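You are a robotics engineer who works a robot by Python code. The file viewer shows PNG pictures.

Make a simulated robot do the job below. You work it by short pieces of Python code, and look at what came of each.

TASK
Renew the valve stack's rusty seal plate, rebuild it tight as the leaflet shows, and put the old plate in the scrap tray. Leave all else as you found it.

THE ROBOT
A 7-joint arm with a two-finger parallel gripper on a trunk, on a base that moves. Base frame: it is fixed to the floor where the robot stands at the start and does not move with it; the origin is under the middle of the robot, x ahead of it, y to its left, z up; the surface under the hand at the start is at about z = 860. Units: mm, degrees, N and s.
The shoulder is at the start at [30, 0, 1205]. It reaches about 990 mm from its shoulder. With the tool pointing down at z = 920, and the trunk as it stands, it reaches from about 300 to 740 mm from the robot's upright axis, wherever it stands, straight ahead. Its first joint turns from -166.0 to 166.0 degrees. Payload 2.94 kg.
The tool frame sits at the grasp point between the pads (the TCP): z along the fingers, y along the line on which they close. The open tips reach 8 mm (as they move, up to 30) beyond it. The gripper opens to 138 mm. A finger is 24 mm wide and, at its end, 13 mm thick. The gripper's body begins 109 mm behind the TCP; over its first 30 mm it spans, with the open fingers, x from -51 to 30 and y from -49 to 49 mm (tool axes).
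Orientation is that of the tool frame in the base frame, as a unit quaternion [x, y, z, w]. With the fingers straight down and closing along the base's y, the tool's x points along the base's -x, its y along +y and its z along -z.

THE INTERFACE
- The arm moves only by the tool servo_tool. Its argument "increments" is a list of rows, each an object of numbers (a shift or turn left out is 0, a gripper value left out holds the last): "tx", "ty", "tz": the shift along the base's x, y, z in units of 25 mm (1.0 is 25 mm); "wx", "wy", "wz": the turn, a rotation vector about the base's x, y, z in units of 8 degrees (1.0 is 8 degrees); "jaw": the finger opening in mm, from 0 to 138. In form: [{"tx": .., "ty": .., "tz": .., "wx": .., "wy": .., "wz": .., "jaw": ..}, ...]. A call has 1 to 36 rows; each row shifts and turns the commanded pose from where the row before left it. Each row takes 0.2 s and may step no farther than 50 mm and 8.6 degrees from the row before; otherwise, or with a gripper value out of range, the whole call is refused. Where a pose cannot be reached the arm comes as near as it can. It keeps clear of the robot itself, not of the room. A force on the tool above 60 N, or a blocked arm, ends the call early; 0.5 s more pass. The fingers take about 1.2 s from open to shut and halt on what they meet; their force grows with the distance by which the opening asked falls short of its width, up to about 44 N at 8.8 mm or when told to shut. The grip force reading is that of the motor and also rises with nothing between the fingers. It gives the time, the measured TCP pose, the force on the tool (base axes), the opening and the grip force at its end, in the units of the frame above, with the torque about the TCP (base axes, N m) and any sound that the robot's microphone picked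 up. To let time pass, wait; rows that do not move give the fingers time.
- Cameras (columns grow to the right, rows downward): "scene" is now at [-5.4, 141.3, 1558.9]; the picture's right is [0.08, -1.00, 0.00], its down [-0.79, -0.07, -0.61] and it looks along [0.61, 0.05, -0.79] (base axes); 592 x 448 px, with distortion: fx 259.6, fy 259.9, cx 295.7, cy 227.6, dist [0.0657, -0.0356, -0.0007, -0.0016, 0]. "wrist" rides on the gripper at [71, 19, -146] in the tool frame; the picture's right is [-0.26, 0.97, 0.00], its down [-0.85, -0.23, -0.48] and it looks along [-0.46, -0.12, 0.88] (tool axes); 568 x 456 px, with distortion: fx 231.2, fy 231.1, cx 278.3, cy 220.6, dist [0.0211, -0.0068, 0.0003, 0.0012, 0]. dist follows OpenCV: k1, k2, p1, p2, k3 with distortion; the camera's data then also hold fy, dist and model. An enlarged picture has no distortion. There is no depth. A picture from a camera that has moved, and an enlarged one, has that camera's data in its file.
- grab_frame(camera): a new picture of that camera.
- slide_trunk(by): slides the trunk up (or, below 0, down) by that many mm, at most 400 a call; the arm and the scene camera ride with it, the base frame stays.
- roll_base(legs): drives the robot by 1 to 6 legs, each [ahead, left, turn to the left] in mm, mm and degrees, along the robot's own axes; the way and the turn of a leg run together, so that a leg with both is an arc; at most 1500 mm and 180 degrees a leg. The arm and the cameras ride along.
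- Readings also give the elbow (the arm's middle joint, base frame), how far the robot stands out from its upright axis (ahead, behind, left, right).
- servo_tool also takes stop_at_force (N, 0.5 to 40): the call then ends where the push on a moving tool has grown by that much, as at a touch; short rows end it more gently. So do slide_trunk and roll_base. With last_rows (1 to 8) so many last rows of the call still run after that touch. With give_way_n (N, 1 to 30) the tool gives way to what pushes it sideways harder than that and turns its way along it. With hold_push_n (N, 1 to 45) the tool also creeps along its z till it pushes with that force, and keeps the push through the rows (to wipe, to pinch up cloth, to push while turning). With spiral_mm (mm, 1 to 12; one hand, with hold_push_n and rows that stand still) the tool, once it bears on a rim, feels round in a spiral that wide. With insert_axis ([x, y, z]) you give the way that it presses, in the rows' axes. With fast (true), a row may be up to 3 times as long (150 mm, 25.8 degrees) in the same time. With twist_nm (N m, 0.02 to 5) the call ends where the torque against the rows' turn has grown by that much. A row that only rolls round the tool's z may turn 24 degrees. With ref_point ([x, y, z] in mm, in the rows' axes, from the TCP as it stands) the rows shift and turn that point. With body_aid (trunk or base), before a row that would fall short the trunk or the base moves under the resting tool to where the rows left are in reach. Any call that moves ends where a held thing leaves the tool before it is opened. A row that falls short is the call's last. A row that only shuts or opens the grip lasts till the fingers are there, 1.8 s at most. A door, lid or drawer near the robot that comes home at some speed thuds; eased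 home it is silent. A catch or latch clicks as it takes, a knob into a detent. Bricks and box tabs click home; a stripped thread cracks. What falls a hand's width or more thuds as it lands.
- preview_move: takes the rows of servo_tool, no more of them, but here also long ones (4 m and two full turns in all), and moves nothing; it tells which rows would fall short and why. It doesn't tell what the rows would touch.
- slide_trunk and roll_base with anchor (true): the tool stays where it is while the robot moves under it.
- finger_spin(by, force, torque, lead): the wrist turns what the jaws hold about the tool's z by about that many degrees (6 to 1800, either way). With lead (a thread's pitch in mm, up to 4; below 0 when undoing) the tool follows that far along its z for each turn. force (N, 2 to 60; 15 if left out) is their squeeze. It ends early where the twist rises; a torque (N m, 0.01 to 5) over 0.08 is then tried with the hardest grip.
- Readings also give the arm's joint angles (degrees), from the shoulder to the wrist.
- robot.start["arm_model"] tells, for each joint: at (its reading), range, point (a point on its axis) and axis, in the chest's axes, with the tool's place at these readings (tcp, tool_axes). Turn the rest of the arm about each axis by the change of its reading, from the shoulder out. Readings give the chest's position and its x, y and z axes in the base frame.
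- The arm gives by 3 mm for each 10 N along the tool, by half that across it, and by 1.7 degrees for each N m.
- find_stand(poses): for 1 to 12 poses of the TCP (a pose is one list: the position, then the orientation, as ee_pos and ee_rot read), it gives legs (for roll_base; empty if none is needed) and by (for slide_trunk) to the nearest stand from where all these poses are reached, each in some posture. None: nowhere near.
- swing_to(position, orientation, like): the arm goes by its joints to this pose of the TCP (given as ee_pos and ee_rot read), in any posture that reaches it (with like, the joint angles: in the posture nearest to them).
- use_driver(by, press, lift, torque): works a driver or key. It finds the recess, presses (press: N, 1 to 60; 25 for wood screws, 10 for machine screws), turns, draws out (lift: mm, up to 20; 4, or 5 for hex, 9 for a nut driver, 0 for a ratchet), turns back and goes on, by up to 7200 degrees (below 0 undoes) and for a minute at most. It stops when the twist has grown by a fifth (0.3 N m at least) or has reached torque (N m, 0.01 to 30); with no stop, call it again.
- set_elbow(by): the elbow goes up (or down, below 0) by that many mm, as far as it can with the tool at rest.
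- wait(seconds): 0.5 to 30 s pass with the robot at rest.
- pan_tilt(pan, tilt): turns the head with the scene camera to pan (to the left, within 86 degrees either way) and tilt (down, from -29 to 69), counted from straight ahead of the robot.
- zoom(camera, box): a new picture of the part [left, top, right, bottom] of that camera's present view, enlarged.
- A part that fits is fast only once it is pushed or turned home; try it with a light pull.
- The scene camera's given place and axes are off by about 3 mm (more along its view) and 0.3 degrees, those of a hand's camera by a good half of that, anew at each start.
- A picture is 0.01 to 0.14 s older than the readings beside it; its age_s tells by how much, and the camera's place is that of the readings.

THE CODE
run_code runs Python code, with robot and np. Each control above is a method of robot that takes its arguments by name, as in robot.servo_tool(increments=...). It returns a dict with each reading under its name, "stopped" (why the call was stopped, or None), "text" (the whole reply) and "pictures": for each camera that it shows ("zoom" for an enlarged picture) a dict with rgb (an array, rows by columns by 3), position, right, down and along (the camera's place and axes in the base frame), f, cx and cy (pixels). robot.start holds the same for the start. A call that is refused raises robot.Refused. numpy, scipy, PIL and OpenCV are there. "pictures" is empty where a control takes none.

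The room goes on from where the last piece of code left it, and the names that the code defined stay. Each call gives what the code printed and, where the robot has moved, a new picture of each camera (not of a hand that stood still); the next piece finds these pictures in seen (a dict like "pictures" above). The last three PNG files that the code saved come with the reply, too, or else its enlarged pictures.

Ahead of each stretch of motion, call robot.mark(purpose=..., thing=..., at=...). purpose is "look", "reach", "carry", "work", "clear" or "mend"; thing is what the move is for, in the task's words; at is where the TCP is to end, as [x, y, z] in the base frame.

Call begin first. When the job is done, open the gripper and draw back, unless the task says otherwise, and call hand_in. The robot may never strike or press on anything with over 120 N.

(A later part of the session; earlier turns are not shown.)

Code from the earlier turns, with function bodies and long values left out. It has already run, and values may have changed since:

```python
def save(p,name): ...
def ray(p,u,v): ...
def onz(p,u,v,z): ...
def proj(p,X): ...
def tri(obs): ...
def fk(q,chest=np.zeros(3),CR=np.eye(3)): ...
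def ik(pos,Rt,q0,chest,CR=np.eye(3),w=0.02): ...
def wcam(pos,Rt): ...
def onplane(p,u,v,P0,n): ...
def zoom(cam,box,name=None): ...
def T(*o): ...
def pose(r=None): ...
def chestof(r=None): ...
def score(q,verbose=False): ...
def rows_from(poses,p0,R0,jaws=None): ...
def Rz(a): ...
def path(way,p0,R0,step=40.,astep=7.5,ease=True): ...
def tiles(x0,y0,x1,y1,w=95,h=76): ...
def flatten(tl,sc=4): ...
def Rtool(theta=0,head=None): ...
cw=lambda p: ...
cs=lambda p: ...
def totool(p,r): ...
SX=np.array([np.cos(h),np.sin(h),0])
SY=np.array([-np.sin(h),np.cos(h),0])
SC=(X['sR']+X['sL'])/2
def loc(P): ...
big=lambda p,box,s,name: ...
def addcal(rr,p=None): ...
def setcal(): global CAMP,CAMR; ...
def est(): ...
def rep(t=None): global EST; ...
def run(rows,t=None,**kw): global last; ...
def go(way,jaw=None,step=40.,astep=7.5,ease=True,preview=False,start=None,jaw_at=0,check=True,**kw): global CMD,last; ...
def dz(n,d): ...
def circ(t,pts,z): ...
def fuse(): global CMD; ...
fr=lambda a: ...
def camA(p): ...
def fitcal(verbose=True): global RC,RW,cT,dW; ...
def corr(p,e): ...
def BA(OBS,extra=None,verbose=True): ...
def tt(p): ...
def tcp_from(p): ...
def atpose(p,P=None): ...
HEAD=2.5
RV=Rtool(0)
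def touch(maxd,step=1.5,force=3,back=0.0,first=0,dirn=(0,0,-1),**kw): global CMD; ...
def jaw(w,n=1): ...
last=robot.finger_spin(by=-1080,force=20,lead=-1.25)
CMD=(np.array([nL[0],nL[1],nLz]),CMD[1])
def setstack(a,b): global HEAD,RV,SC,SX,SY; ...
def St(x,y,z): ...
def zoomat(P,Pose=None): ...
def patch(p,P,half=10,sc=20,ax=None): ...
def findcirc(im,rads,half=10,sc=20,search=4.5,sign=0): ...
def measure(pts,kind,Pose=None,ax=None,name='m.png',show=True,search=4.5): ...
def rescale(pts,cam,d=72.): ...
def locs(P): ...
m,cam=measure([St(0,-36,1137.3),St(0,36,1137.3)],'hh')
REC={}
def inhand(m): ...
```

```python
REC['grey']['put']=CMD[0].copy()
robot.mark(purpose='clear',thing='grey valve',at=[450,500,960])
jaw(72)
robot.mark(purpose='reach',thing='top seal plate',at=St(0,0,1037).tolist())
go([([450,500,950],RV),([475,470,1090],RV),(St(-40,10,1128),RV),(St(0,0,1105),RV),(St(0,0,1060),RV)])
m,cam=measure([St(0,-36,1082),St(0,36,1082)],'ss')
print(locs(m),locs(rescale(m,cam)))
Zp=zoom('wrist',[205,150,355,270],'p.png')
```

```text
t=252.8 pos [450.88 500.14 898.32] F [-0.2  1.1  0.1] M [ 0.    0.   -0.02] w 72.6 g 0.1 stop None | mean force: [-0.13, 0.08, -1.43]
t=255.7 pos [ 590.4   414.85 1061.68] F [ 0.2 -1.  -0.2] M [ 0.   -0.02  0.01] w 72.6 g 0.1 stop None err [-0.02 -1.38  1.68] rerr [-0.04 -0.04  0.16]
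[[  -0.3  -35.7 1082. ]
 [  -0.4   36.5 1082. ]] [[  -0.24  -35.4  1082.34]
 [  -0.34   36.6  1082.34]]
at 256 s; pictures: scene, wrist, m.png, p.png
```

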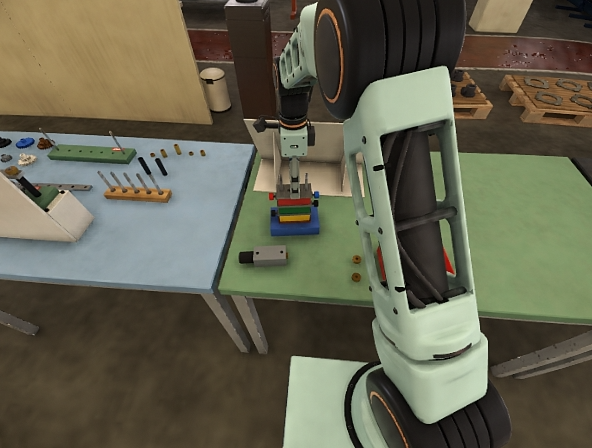

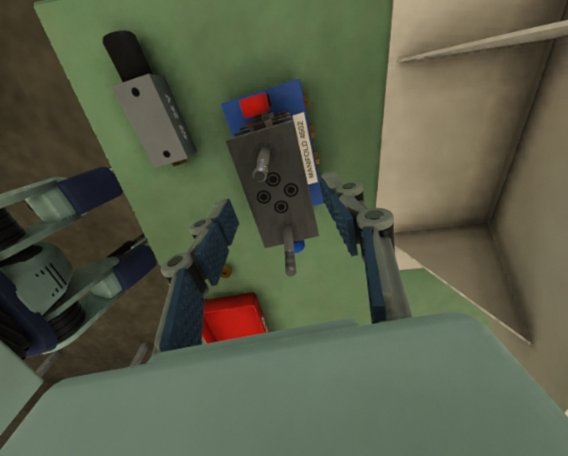

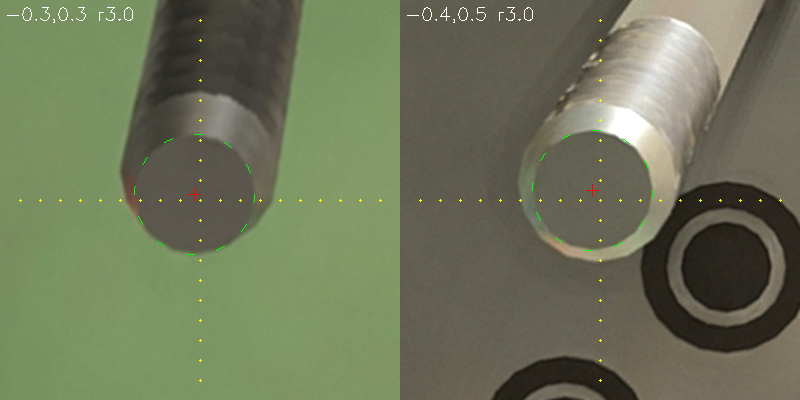

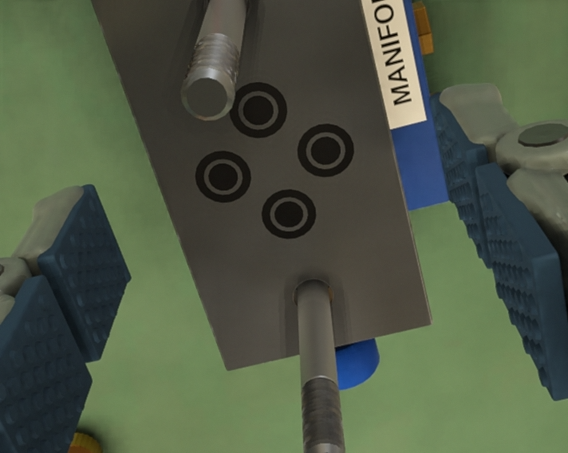

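```python
go([(St(0,0,1037),RV)],step=15)
jaw(36)
robot.mark(purpose='carry',thing='top seal plate',at=[450.4,490,926])
go([(St(0,0,1116),RV)],step=12)
m,cam=measure([St(0,-36,1100.5),St(0,36,1100.5)],'hh')
print(locs(m),locs(rescale(m,cam)))
REC['p3']=dict(holes=inhand(rescale(m,cam)),take=St(0,0,1037));print(REC['p3'])
```

```text
t=256.6 pos [ 590.4   415.31 1037.49] F [ 0.3 -0.5  0.1] M [-0.01  0.01 -0.03] w 72.6 g 0.0 stop None err [-0.02 -0.93  0.49] rerr [-0.06 -0.09  0.13]
t=257.3 pos [ 590.8   415.34 1037.86] F [ 1.8  0.  -1.1] M [-0.01 -0.01  0.02] w 53.7 g 41.0 stop None | mean force: [0.52, -0.19, 0.36]
t=259.6 pos [ 590.87  415.31 1116.29] F [-0.6 -0.1 -3.9] M [-0.02  0.01 -0.01] w 53.7 g 44.0 stop None err [ 0.46 -0.92  0.29] rerr [-0.13 -0.06  0.18]
[[  -1.   -36.6 1100.5]
 [  -1.1   35.6 1100.5]] [[  -0.94  -36.3  1100.95]
 [  -1.04   35.7  1100.95]]
{'holes': array([[-36.3 ,  -0.94,  15.05],
       [ 35.7 ,  -1.04,  15.05]]), 'take': array([ 590.41,  416.23, 1037.  ])}
at 260 s; pictures: scene, wrist, m.png
```

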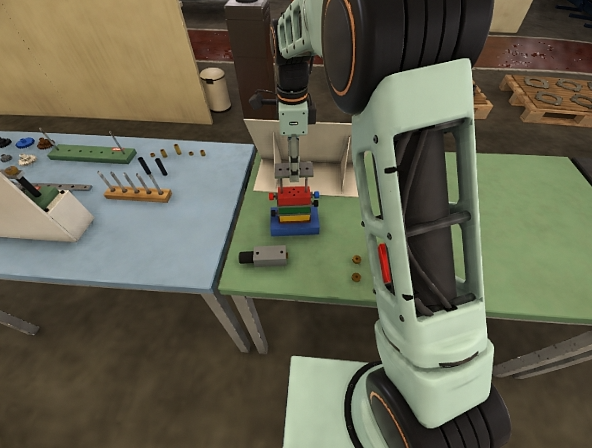

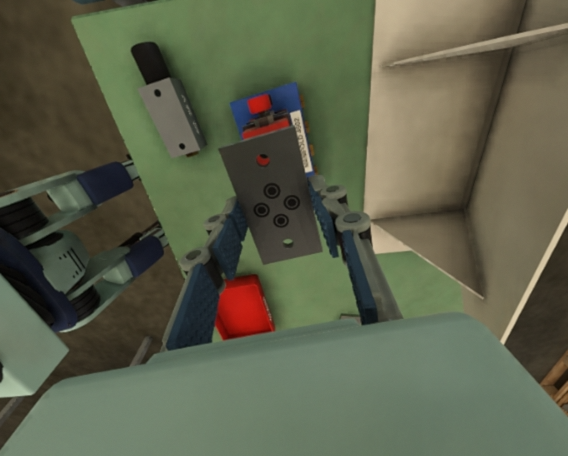

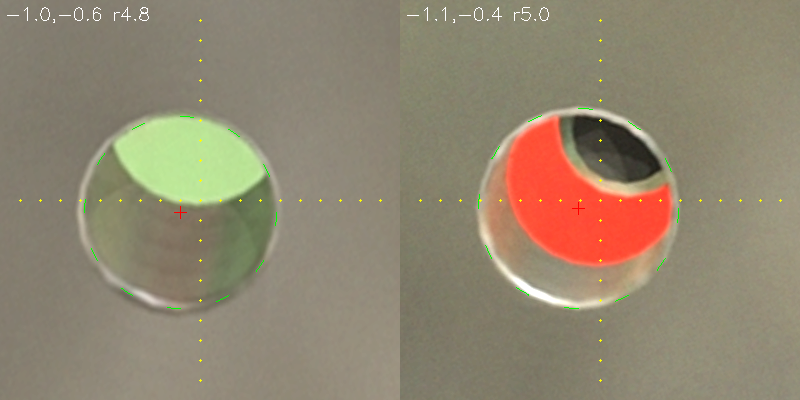

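```python
P3=np.array([450,500,0.])-10*SY
go([([520,450,1112],RV),(P3+[4,-3,1010],RV),(P3+[0,0,933],RV)])
print(touch(13,step=1.2,force=2.5,first=4),CMD[0])
```

```text
t=262.1 pos [450.23 489.36 933.52] F [ 0.5 -0.2 -3.6] M [ 0.01 -0.01  0.04] w 53.7 g 44.0 stop None err [-0.22 -0.65  0.52] rerr [-0.15 -0.07  0.13]
t=264.0 pos [453.19 489.   926.18] F [ 0.4 -0.6 -2.8] M [ 0.02 -0.02  0.04] w 53.7 g 44.0 stop stopped in row 7: the force on the tool changed by as much as was asked; the commanded pose now lies on the row's line, as far along as the tool got | stopped in row 7: the force on the tool changed by as much as was asked; the commanded pose now lies on the row's line, as far along as the tool got
True [450.44 490.01 925.29]
at 264 s; pictures: scene, wrist
```

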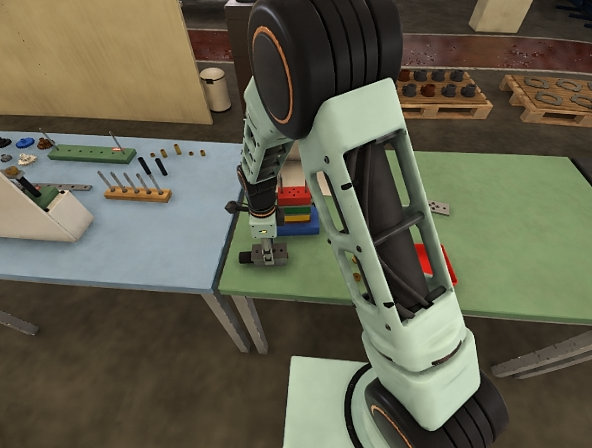

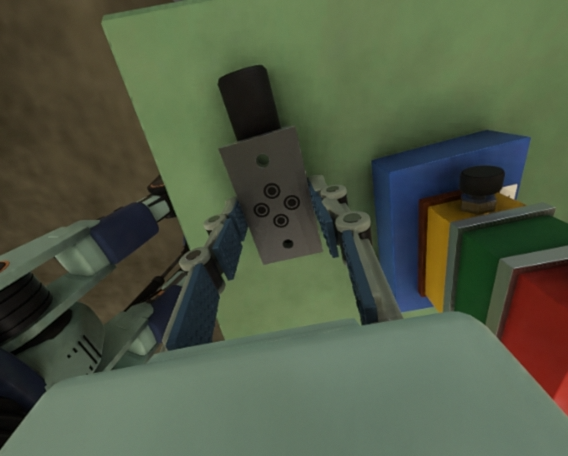

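```python
REC['p3']['put']=CMD[0].copy()
robot.mark(purpose='clear',thing='top seal plate',at=(P3+[0,0,960]).tolist())
jaw(70)
robot.mark(purpose='reach',thing='red block',at=St(0,0,1018).tolist())
go([(P3+[0,0,965],RV),([478,465,1090],RV),(St(-40,10,1128),RV),(St(0,0,1105),RV),(St(0,0,1050),RV),(St(0,0,1018),RV)])
m,cam=measure([St(0,-36,1082),St(0,36,1082)],'ss',show=False)
print(locs(m),locs(rescale(m,cam)))
jaw(30)
robot.mark(purpose='carry',thing='red block',at=[450,345,895])
go([(St(0,0,1126),RV)],step=14)
m,cam=measure([St(0,-36,1122),St(0,36,1122)],'hh')
print(locs(m),locs(rescale(m,cam)))
REC['red']=dict(holes=inhand(rescale(m,cam)),take=St(0,0,1018));print(REC['red'])
```

```text
t=264.5 pos [453.35 489.01 926.27] F [ 0.4 -0.9 -0.5] M [0.   0.   0.03] w 69.6 g 0.0 stop None | mean force: [0.22, 0.19, -0.77]
t=267.4 pos [ 592.15  416.71 1018.69] F [0.3 0.6 0.4] M [-0.01  0.03  0.01] w 69.6 g 0.0 stop None err [1.73 0.48 0.69] rerr [-0.14 -0.08  0.12]
[[  -1.1  -34.  1082. ]
 [  -1.9   35.3 1082. ]] [[  -1.92  -38.1  1078.81]
 [  -2.75   33.89 1078.81]]
t=268.1 pos [ 591.74  414.72 1018.55] F [-0.3 -0.6 -0.3] M [-0.01  0.    0.04] w 47.7 g 43.4 stop None | mean force: [-0.32, -0.05, 0.11]
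t=270.6 pos [ 591.76  415.94 1126.19] F [ 0.2 -0.3 -8.9] M [-0.02  0.01 -0.02] w 47.7 g 43.9 stop None err [ 1.35 -0.29  0.19] rerr [-0.12 -0.03  0.16]
[[  -0.9  -35.5 1122. ]
 [  -0.9   36.  1122. ]] [[  -1.05  -36.25 1120.95]
 [  -1.05   35.75 1120.95]]
{'holes': array([[-36.25,  -1.05,   5.05],
       [ 35.75,  -1.05,   5.05]]), 'take': array([ 590.41,  416.23, 1018.  ])}
at 271 s; pictures: scene, wrist, m.png
```

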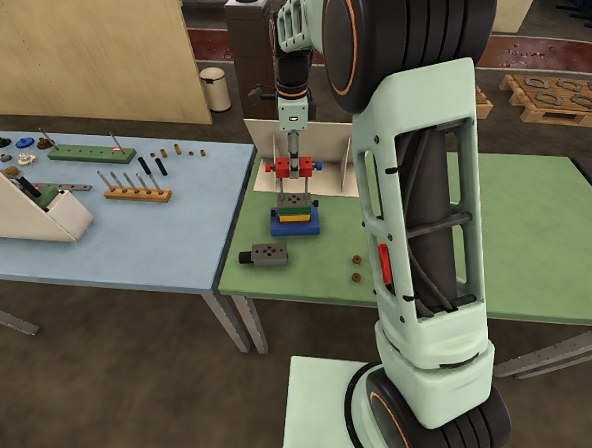

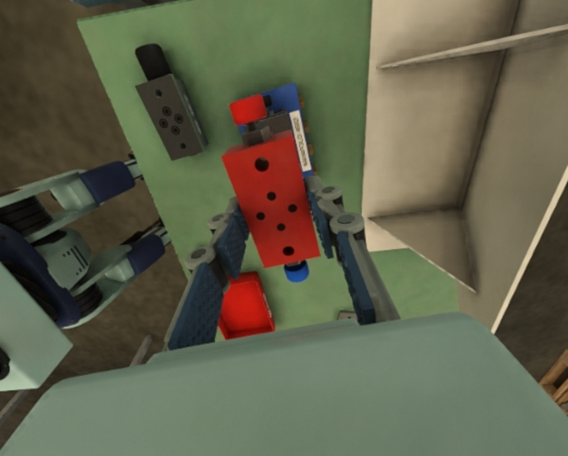

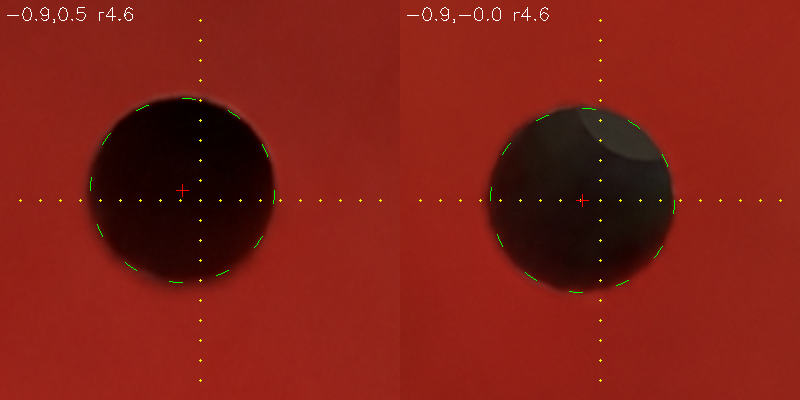

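```python
PR=np.array([452,340,0.])
go([([520,380,1122],RV),(PR+[4,3,1000],RV),(PR+[0,0,903],RV)])
hit=touch(13,step=1.2,force=4,first=4);print(hit,CMD[0]);assert hit
REC['red']['put']=CMD[0].copy()
robot.mark(purpose='clear',thing='red block',at=(PR+[0,0,950]).tolist())
jaw(70)
robot.mark(purpose='reach',thing='middle seal plate',at=St(0,0,999).tolist())
go([(PR+[0,0,950],RV),([478,360,1085],RV),(St(-40,-10,1128),RV),(St(0,0,1105),RV),(St(0,0,1050),RV),(St(0,0,1012),RV)])
Zp=zoom('scene',[245,130,345,215],'p.png')
```

```text
t=272.9 pos [454.89 340.7  902.64] F [ 0.   0.3 -8.2] M [0. 0. 0.] w 47.7 g 43.5 stop None err [ 2.89  0.7  -0.36] rerr [-0.09 -0.06  0.19]
t=274.9 pos [452.2  339.65 895.09] F [ 0.6  0.4 -8.6] M [-0.02 -0.02 -0.03] w 47.7 g 43.2 stop stopped in row 7: the force on the tool changed by as much as was asked; the commanded pose now lies on the row's line, as far along as the tool got | stopped in row 7: the force on the tool changed by as much as was asked; the commanded pose now lies on the row's line, as far along as the tool got
True [452.   340.   895.06]
t=275.4 pos [452.68 339.65 895.37] F [-0.2 -0.4  0.4] M [ 0.04  0.01 -0.01] w 70.4 g 0.2 stop None | mean force: [-0.24, 0.01, -1.81]
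t=278.5 pos [ 590.86  415.82 1011.14] F [-0.1 -0.5 -0.2] M [ 0.01 -0.01 -0.01] w 70.4 g 0.1 stop None err [ 0.45 -0.41 -0.86] rerr [-0.14  0.08  0.05]
at 278 s; pictures: scene, wrist, p.png
```

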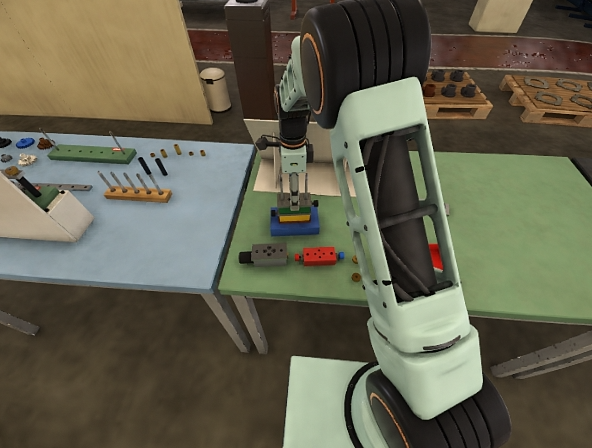

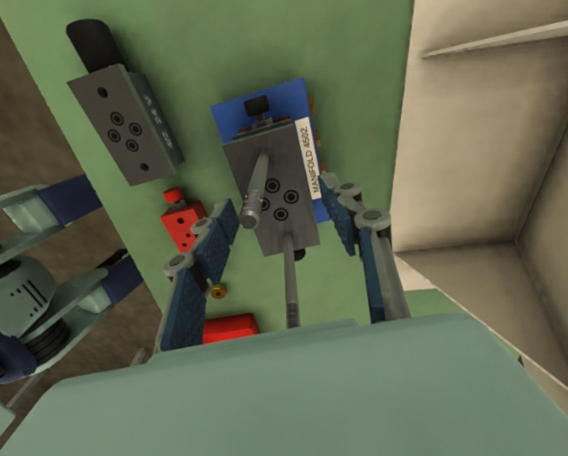

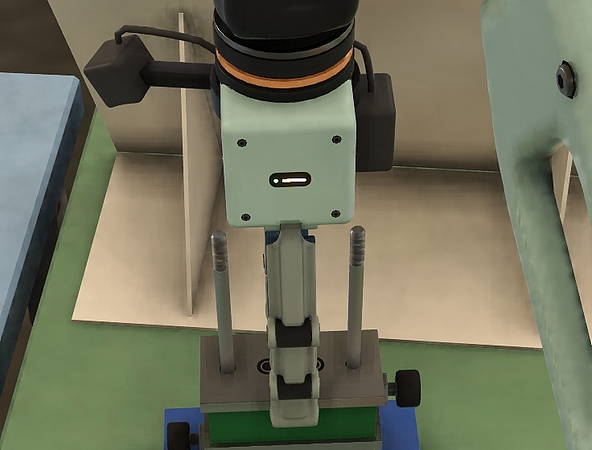

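```python
pz=cs(Zp)
def onS(p,u,v,x): return locs(onplane(p,u,v,SC+x*SX,SX))[0]
for nm,uv,x in [('body bl',(228,226),-45),('body br',(356,226),-45),('box bot',(393,170),-15),('cam low',(115,108),15),('cam out',(84,70),15),('cam top',(108,40),15),('stud',(358,230),0)]:print(nm,onS(pz,*uv,x)-[0,0,1012])
go([(St(0,0,999),RV)],step=12)
jaw(36)
robot.mark(purpose='carry',thing='middle seal plate',at=(PR+[0,0,913]).tolist())
go([(St(0,0,1116),RV)],step=15)
m,cam=measure([St(0,-36,1100.5),St(0,36,1100.5)],'hh')
print(locs(m),locs(rescale(m,cam)))
REC['p2']=dict(holes=inhand(rescale(m,cam)),take=St(0,0,999));print(REC['p2'])
```

```text
body bl [-45.    29.92 115.4 ]
body br [-45.   -30.81 112.35]
box bot [-15.   -50.71 120.6 ]
cam low [ 15.    82.5  140.29]
cam out [ 15.    94.57 162.12]
cam top [ 15.    81.41 177.65]
stud [ -0.   -35.92  70.75]
t=279.3 pos [590.99 415.56 997.86] F [0.6 0.6 1.1] M [-0.02 -0.03  0.01] w 70.4 g 0.1 stop None err [ 0.58 -0.67 -1.14] rerr [-0.11 -0.05  0.22]
t=280.0 pos [590.43 416.96 998.17] F [ 0.6 -0.1  1.3] M [ 0.01  0.06 -0.01] w 53.7 g 43.7 stop None | mean force: [-0.08, -0.19, -0.16]
t=282.4 pos [ 591.38  417.19 1115.78] F [-0.5  0.4 -3.2] M [-0.02  0.03  0.02] w 53.7 g 43.7 stop None err [ 0.96  0.96 -0.22] rerr [-0.02  0.05  0.17]
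[[  -1.2  -37.1 1100.5]
 [  -1.2   35.2 1100.5]] [[  -1.11  -36.65 1101.17]
 [  -1.11   35.35 1101.17]]
{'holes': array([[-36.65,  -1.11,  14.83],
       [ 35.35,  -1.11,  14.83]]), 'take': array([590.41, 416.23, 999.  ])}
at 282 s; pictures: scene, wrist, m.png
```

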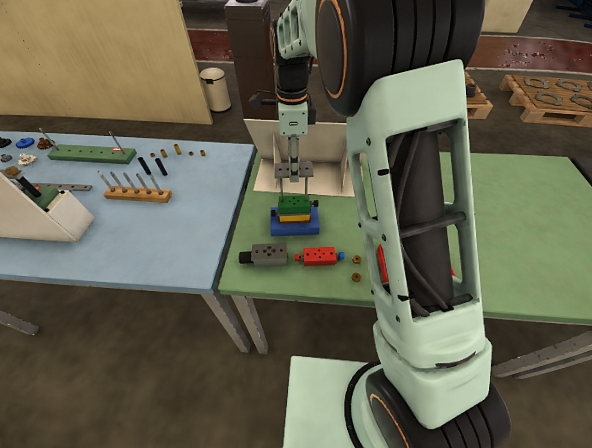

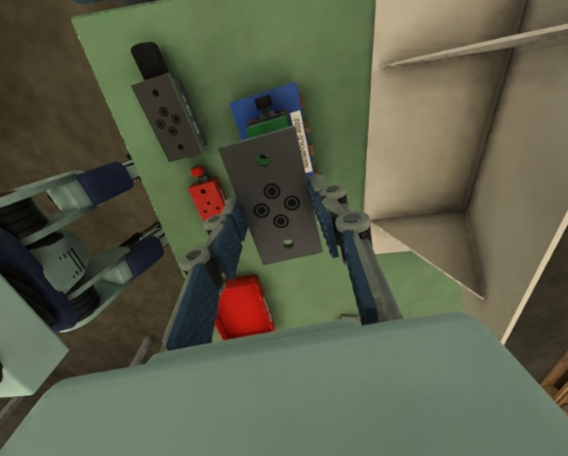

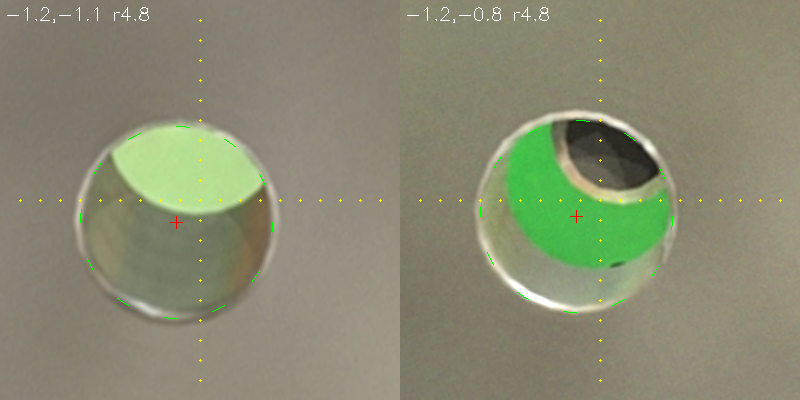

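```python
go([([520,380,1112],RV),(PR+[4,3,1000],RV),(PR+[0,0,921],RV)])
hit=touch(13,step=1.2,force=2.5,first=4);print(hit,CMD[0]);assert hit and abs(CMD[0][2]-913)<2.5
REC['p2']['put']=CMD[0].copy()
robot.mark(purpose='clear',thing='middle seal plate',at=(PR+[0,0,955]).tolist())
jaw(68)
robot.mark(purpose='reach',thing='green block',at=St(0,0,984).tolist())
go([(PR+[0,0,955],RV),([478,360,1085],RV),(St(-40,-10,1128),RV),(St(0,0,1105),RV),(St(0,0,1040),RV),(St(0,0,995),RV)])
hit=touch(11,step=3.667,force=5);print(hit,CMD[0])
Zp=zoom('scene',[245,130,345,215],'p.png')
```

```text
t=284.9 pos [454.09 339.03 921.4 ] F [-0.1 -0.8 -2.7] M [ 0.01 -0.03  0.02] w 53.7 g 44.0 stop None err [ 2.09 -0.97  0.4 ] rerr [-0.12  0.02  0.2 ]
t=286.9 pos [453.48 339.06 912.23] F [-0.8 -0.1 -2.7] M [-0.05  0.01 -0.01] w 53.7 g 43.5 stop stopped in row 7: the force on the tool changed by as much as was asked; the commanded pose now lies on the row's line, as far along as the tool got | stopped in row 7: the force on the tool changed by as much as was asked; the commanded pose now lies on the row's line, as far along as the tool got
True [452.   340.   912.03]
t=287.4 pos [453.58 339.05 912.23] F [-0.1 -0.7  0.1] M [0.03 0.06 0.02] w 67.5 g 0.1 stop None | mean force: [0.03, -0.24, -0.6]
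t=290.5 pos [590.13 415.16 994.99] F [ 0.   0.4 -0.2] M [0.   0.03 0.01] w 67.5 g 0.0 stop None err [-0.28 -1.07 -0.01] rerr [-0.08  0.16  0.12]
t=291.5 pos [591.42 416.82 983.87] F [-0.1  0.  -0.4] M [ 0.03  0.   -0.02] w 67.5 g 0.2 stop None
False [590.41 416.23 984.  ]
at 292 s; pictures: scene, wrist, p.png
```

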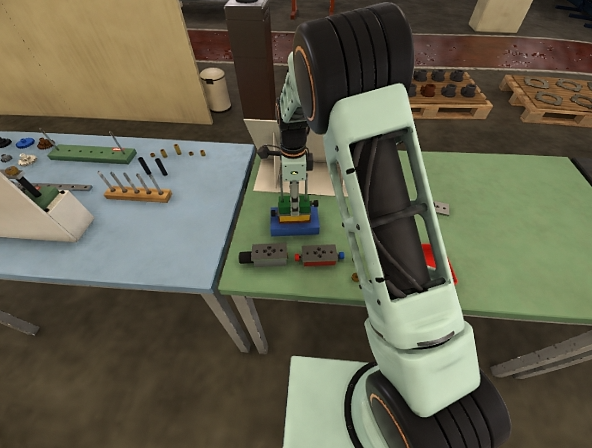

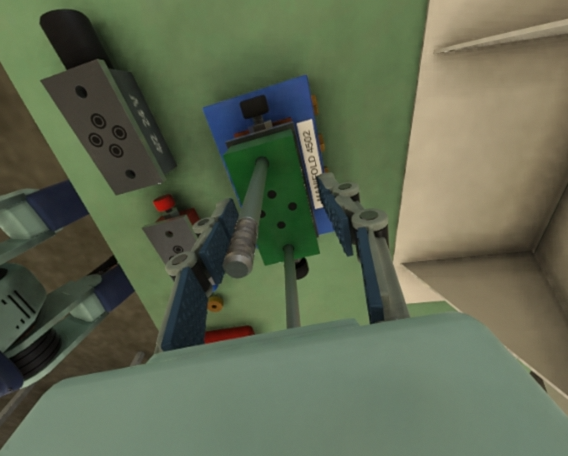

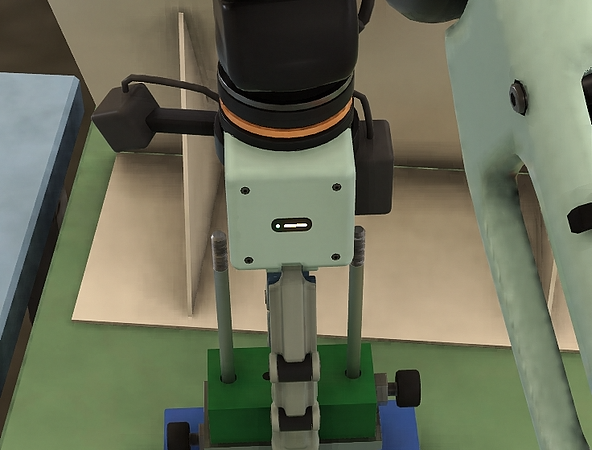

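```python
jaw(30)
PG=np.array([650,225,0.])
robot.mark(purpose='carry',thing='green block',at=(PG+[0,0,900]).tolist())
go([(St(0,0,1131),RV)],step=15)
m,cam=measure([St(0,-36,1122),St(0,36,1122)],'hh')
print(locs(m),locs(rescale(m,cam)))
REC['green']=dict(holes=inhand(rescale(m,cam)),take=St(0,0,984));print(REC['green'])
assert last['ft_force'][2]>-11
go([([615,300,1128],RV),(PG+[-8,8,1030],RV),(PG+[0,0,907],RV)])
hit=touch(13,step=1.2,force=4,first=4);print(hit,CMD[0])
```

```text
t=292.5 pos [591.46 416.92 984.07] F [0.5 0.9 0.5] M [-0.01  0.01 -0.01] w 48.2 g 43.7 stop None | mean force: [0.29, 0.23, -0.1]
t=295.4 pos [ 591.35  415.76 1131.33] F [-0.3  0.5 -7.5] M [ 0.01 -0.02  0.02] w 48.2 g 44.0 stop None err [ 0.94 -0.47  0.33] rerr [-0.11  0.17  0.15]
[[  -1.1  -36.8 1122. ]
 [  -1.2   35.4 1122. ]] [[  -1.04  -36.5  1122.43]
 [  -1.14   35.5  1122.43]]
{'holes': array([[-36.5 ,  -1.04,   8.57],
       [ 35.5 ,  -1.14,   8.57]]), 'take': array([590.41, 416.23, 984.  ])}
t=298.3 pos [652.67 225.79 906.37] F [-0.4  0.2 -8.8] M [0.06 0.02 0.05] w 48.2 g 44.3 stop None err [ 2.67  0.79 -0.63] rerr [-0.09  0.06  0.26]
t=300.4 pos [651.96 224.43 898.49] F [-0.1  0.7 -6.7] M [-0.03 -0.05 -0.01] w 48.2 g 43.8 stop stopped in row 8: the force on the tool changed by as much as was asked; the commanded pose now lies on the row's line, as far along as the tool got | stopped in row 8: the force on the tool changed by as much as was asked; the commanded pose now lies on the row's line, as far along as the tool got
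True [650.   225.   898.26]
at 300 s; pictures: scene, wrist, m.png
```

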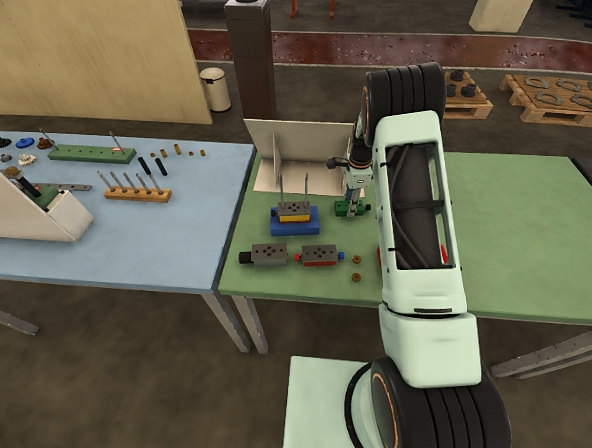

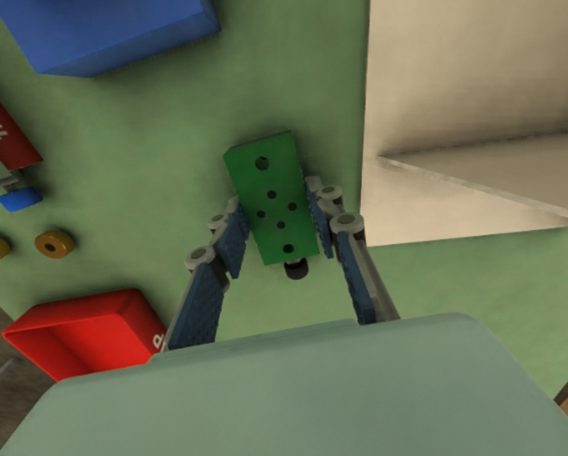

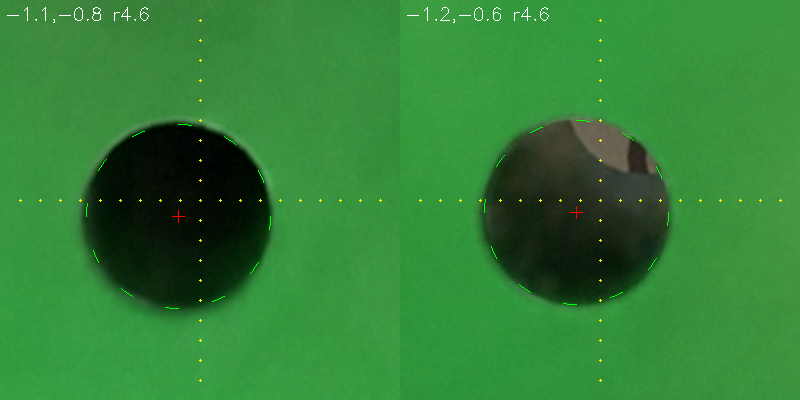

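```python
REC['green']['put']=CMD[0].copy()
RT=Rtool(50)
way=[(PG+[0,0,945],RV),(St(35,-160,1000),Rtool(22)),(St(3,-85,1010),RT),(St(0,-32,976),RT)]
go(way,preview=True)
robot.mark(purpose='clear',thing='green block',at=(PG+[0,0,945]).tolist())
jaw(70)
robot.mark(purpose='reach',thing='lower seal plate',at=St(0,-12,958.4).tolist())
go(way);print(last['joint angles'],last['elbow'])
Zp=zoom('wrist',[195,90,365,240],'p.png')
```

```text
12 every row is in reach
t=300.9 pos [651.38 223.96 898.97] F [ 0.9 -0.3  0.4] M [0.04 0.04 0.  ] w 70.6 g 0.1 stop None | mean force: [-0.69, 0.27, -2.12]
t=303.9 pos [592.5  383.44 977.13] F [-0.8  0.2  0.7] M [-0.01 -0.02 -0.01] w 70.6 g 0.0 stop None err [ 0.66 -0.82  1.13] rerr [-0.02 -0.22  0.05]
[13.9, 52.6, 14.1, 89.4, 44.7, 60.0, 48.1] [349.9, 169.7, 1397.1]
at 304 s; pictures: scene, wrist, p.png
```

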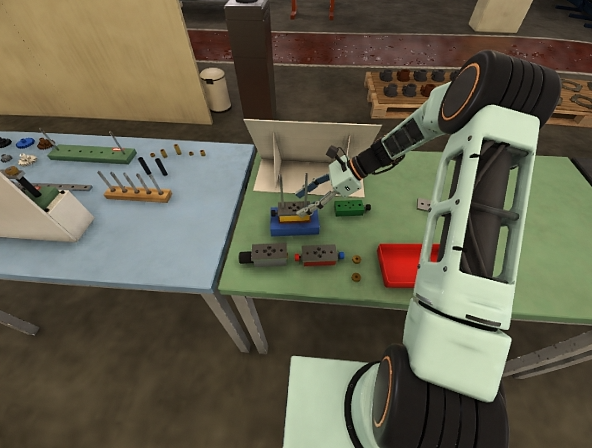

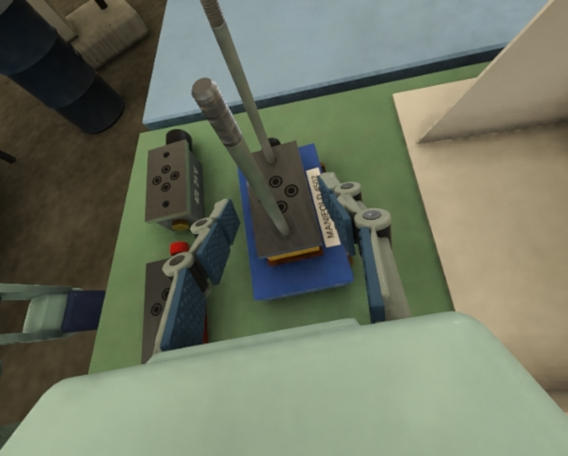

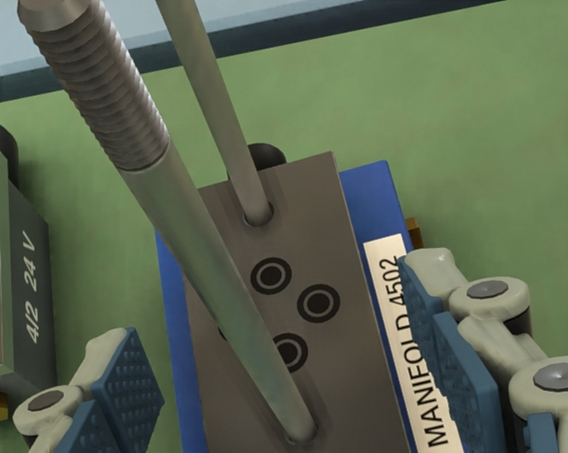

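```python
pz=atpose(Zp)
print(locs([onz(pz,u,v,944.5) for u,v in [(271,275),(318,302),(287,353),(258,211),(301,430),(333,151)]]))
print('stud tip',locs(onplane(atpose(seen['wrist']),203,88,SC-36*SY,SY)))
d=St(0,-12,958.4)-CMD[0];L=np.linalg.norm(d)
hit=touch(L-1e-6,step=L/6,force=5,dirn=d/L);print(hit,locs(CMD[0]))
Zp=zoom('scene',[262,130,372,235],'p.png')
```

```text
[[ -0.46  14.49 944.5 ]
 [ 11.52   1.64 944.5 ]
 [ -0.23 -11.89 944.5 ]
 [ -0.63  38.17 944.5 ]
 [ -0.51 -35.47 944.5 ]
 [ 26.37  52.71 944.5 ]]
stud tip [[   0.08  -36.   1081.94]]
t=305.4 pos [591.53 403.94 961.37] F [0.  0.7 0.1] M [ 0.    0.   -0.02] w 70.6 g 0.1 stop None
False [[  0.  -12.  958.4]]
at 305 s; pictures: scene, wrist, p.png
```

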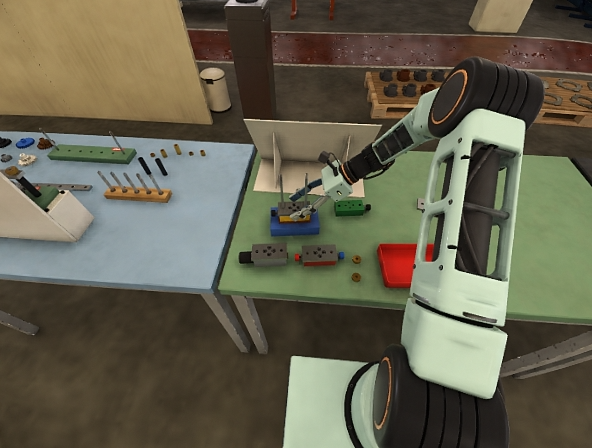

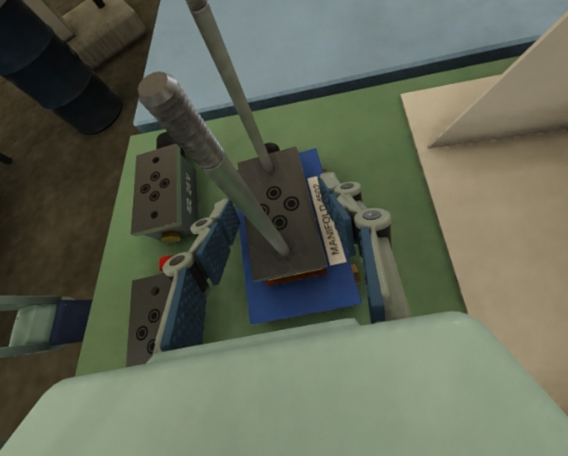

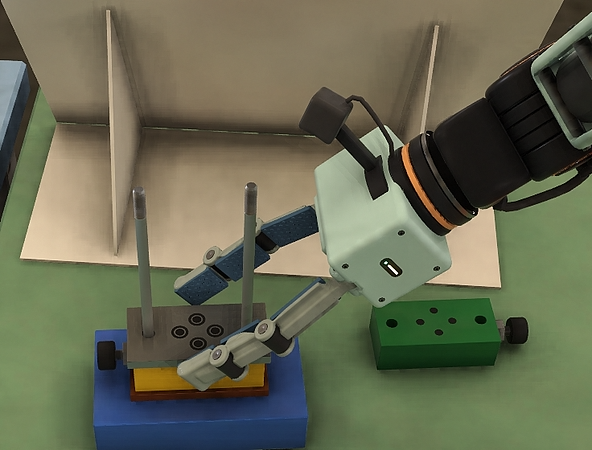

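```python
jaw(36)
robot.mark(purpose='carry',thing='lower seal plate',at=(PG-12*SY+[0,0,912]).tolist())
go([(St(0,-12,1113.5),RT)],step=14)
m,cam=measure([St(0,-36,1100),St(0,36,1100)],'hh')
print(locs(m),locs(rescale(m,cam)))
REC['p1']=dict(holes=inhand(rescale(m,cam)),take=St(0,-12,958.4));print(REC['p1'])
Zp1=zoom('wrist',[195,130,365,300],'p.png')
Zq=zoom('scene',[252,110,362,215],'q.png')
```

```text
t=306.2 pos [591.15 403.84 961.6 ] F [-2.1 -0.7  0.2] M [0.   0.03 0.01] w 53.8 g 44.0 stop None | mean force: [-0.07, -0.08, 0.28]
t=309.5 pos [ 592.81  403.51 1114.61] F [ 0.   0.  -4.1] M [-0.11  0.   -0.02] w 53.8 g 43.9 stop None err [ 1.86 -0.73  1.11] rerr [ 0.19 -0.14  0.03]
[[  -0.9  -35.5 1100. ]
 [  -1.    35.9 1100. ]] [[  -1.08  -35.14 1098.64]
 [  -1.18   36.86 1098.64]]
{'holes': array([[-26.26,  -1.08,  -8.18],
       [ 20.02,  -1.18,  46.98]]), 'take': array([590.95, 404.24, 958.4 ])}
at 309 s; pictures: scene, wrist, m.png, p.png, q.png
```

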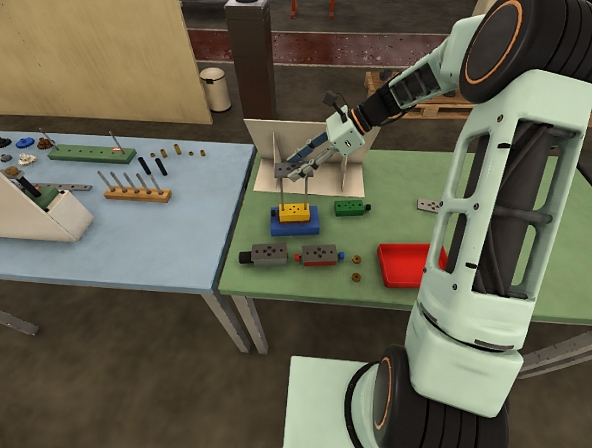

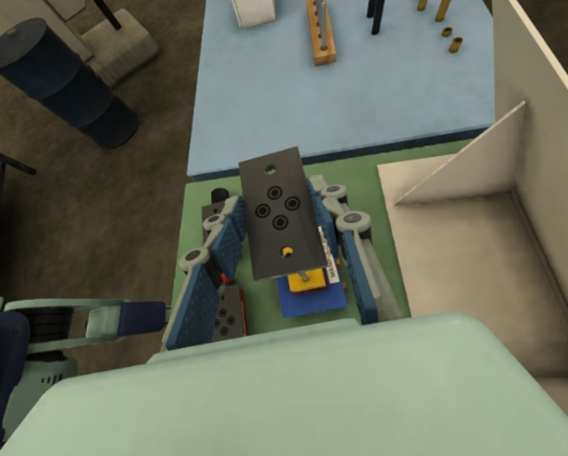

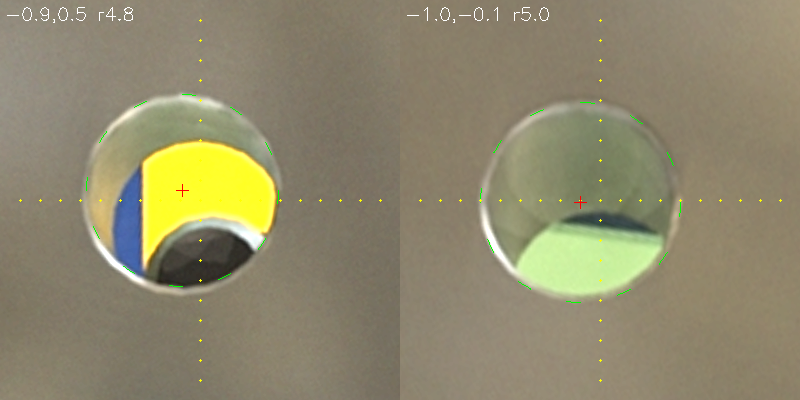

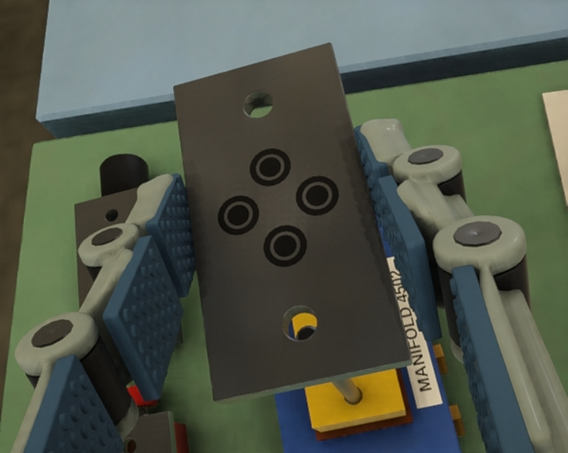

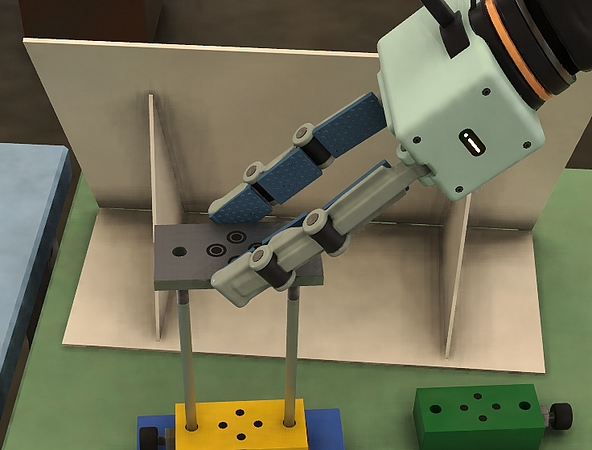

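```python
Pp1=PG-13.2*SY
go([([610,290,1112],RT),(Pp1+[-6,4,1020],RT),(Pp1+[0,0,921],RT)])
hit=touch(13,step=1.2,force=2.5,first=4);print(hit,CMD[0],last['joint angles'])
Zq=zoom('scene',[310,165,410,240],'q.png')
```

```text
t=312.1 pos [651.58 213.12 923.02] F [-0.7  0.5 -3.1] M [-0.07  0.01 -0.03] w 53.8 g 43.5 stop None err [1.   1.31 2.02] rerr [ 0.19 -0.1  -0.02]
t=314.3 pos [651.39 210.53 912.8 ] F [ 0.1 -0.4 -2.1] M [-0.05  0.02  0.02] w 53.8 g 43.3 stop stopped in row 9: the force on the tool changed by as much as was asked; the commanded pose now lies on the row's line, as far along as the tool got | stopped in row 9: the force on the tool changed by as much as was asked; the commanded pose now lies on the row's line, as far along as the tool got
True [650.59 211.81 911.2 ] [21.9, 74.6, 8.1, 52.5, 36.6, 80.7, 49.3]
at 314 s; pictures: scene, wrist, q.png
```

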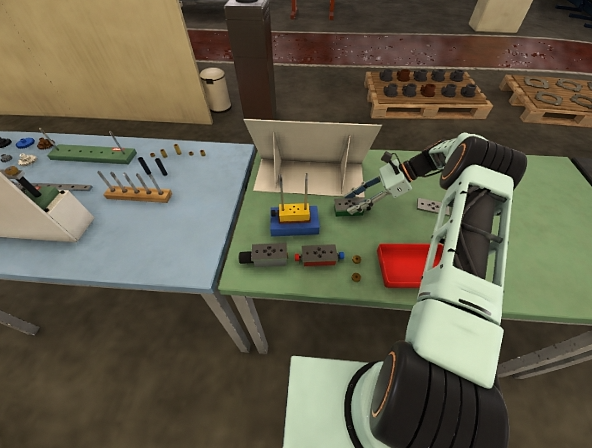

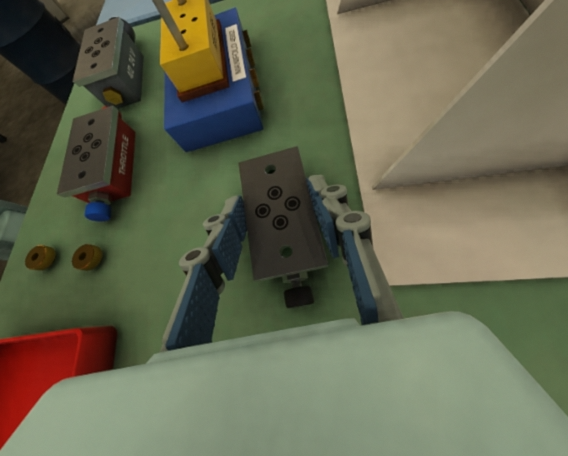

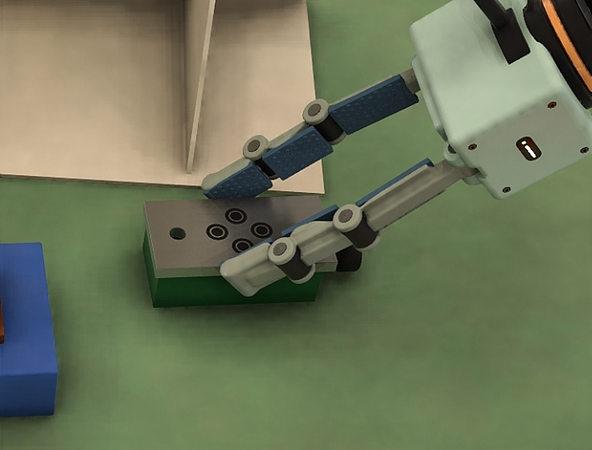

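```python
REC['p1']['put']=CMD[0].copy()
robot.mark(purpose='clear',thing='lower seal plate',at=(Pp1+[0,0,950]).tolist())
jaw(68)
robot.mark(purpose='reach',thing='yellow block',at=St(0,-11,938).tolist())
go([(Pp1+[0,0,950],RT),(St(0,-95,980),RT),(St(0,-22,950),RT)])
d=St(0,-11,938)-CMD[0];L=np.linalg.norm(d)
hit=touch(L-1e-6,step=L/4,force=5,dirn=d/L);print(hit,locs(CMD[0]))
Zp=zoom('scene',[262,140,362,240],'p.png')
```

```text
t=315.1 pos [651.54 210.51 912.89] F [ 0.3 -0.5 -0.6] M [-0.04  0.03  0.02] w 68.1 g 0.1 stop None | mean force: [0.1, -0.16, -1.03]
t=317.4 pos [591.93 393.22 949.82] F [-0.8 -0.7  0.1] M [ 0.   -0.02  0.  ] w 68.1 g 0.2 stop None err [ 0.54 -1.04 -0.18] rerr [ 0.   -0.06  0.01]
t=318.6 pos [591.38 404.85 938.53] F [-0.1 -0.3  0.3] M [-0.04 -0.02  0.06] w 68.1 g 0.1 stop None
False [[  0. -11. 938.]]
at 319 s; pictures: scene, wrist, p.png
```

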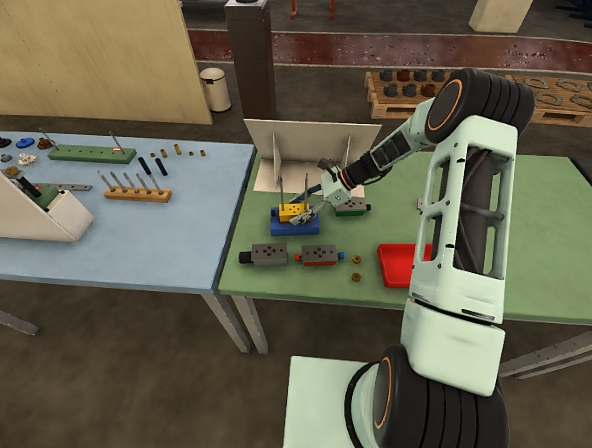

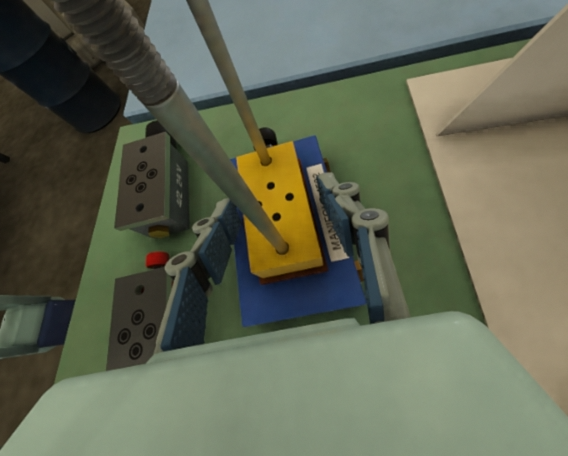

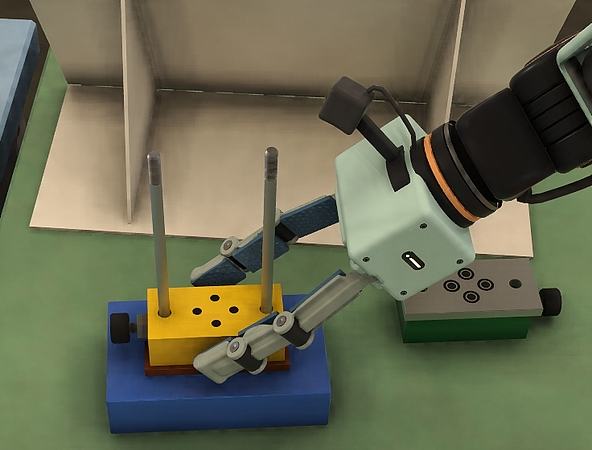

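```python
jaw(30);assert 46<last['width']<50
PY=np.array([545,214,0.])
robot.mark(purpose='carry',thing='yellow block',at=(PY+[0,0,892]).tolist())
go([(St(0,-11,1123),RT)],step=15)
m,cam=measure([St(0,-36,1121),St(0,36,1121)],'hh')
print(locs(m),locs(rescale(m,cam)))
REC['yellow']=dict(holes=inhand(rescale(m,cam)),take=St(0,-11,938));print(REC['yellow'])
Zq=zoom('scene',[252,130,362,240],'q.png')
```

```text
t=319.4 pos [591.31 404.85 938.64] F [-1.2 -1.1  0.8] M [-0.05 -0.01 -0.03] w 47.7 g 43.3 stop None | mean force: [-0.14, -0.07, -0.03]
t=322.8 pos [ 591.44  403.81 1124.32] F [ 0.  -0.8 -8.7] M [-0.13  0.   -0.05] w 47.7 g 44.3 stop None err [ 0.54 -1.43  1.32] rerr [-0.24 -0.11 -0.06]
[[  -1.1  -35.  1121. ]
 [  -1.2   37.3 1121. ]] [[  -1.01  -35.17 1121.63]
 [  -1.11   36.83 1121.63]]
{'holes': array([[-16.59,  -1.01, -17.63],
       [ 29.69,  -1.11,  37.52]]), 'take': array([590.9 , 405.24, 938.  ])}
at 323 s; pictures: scene, wrist, m.png, q.png
```

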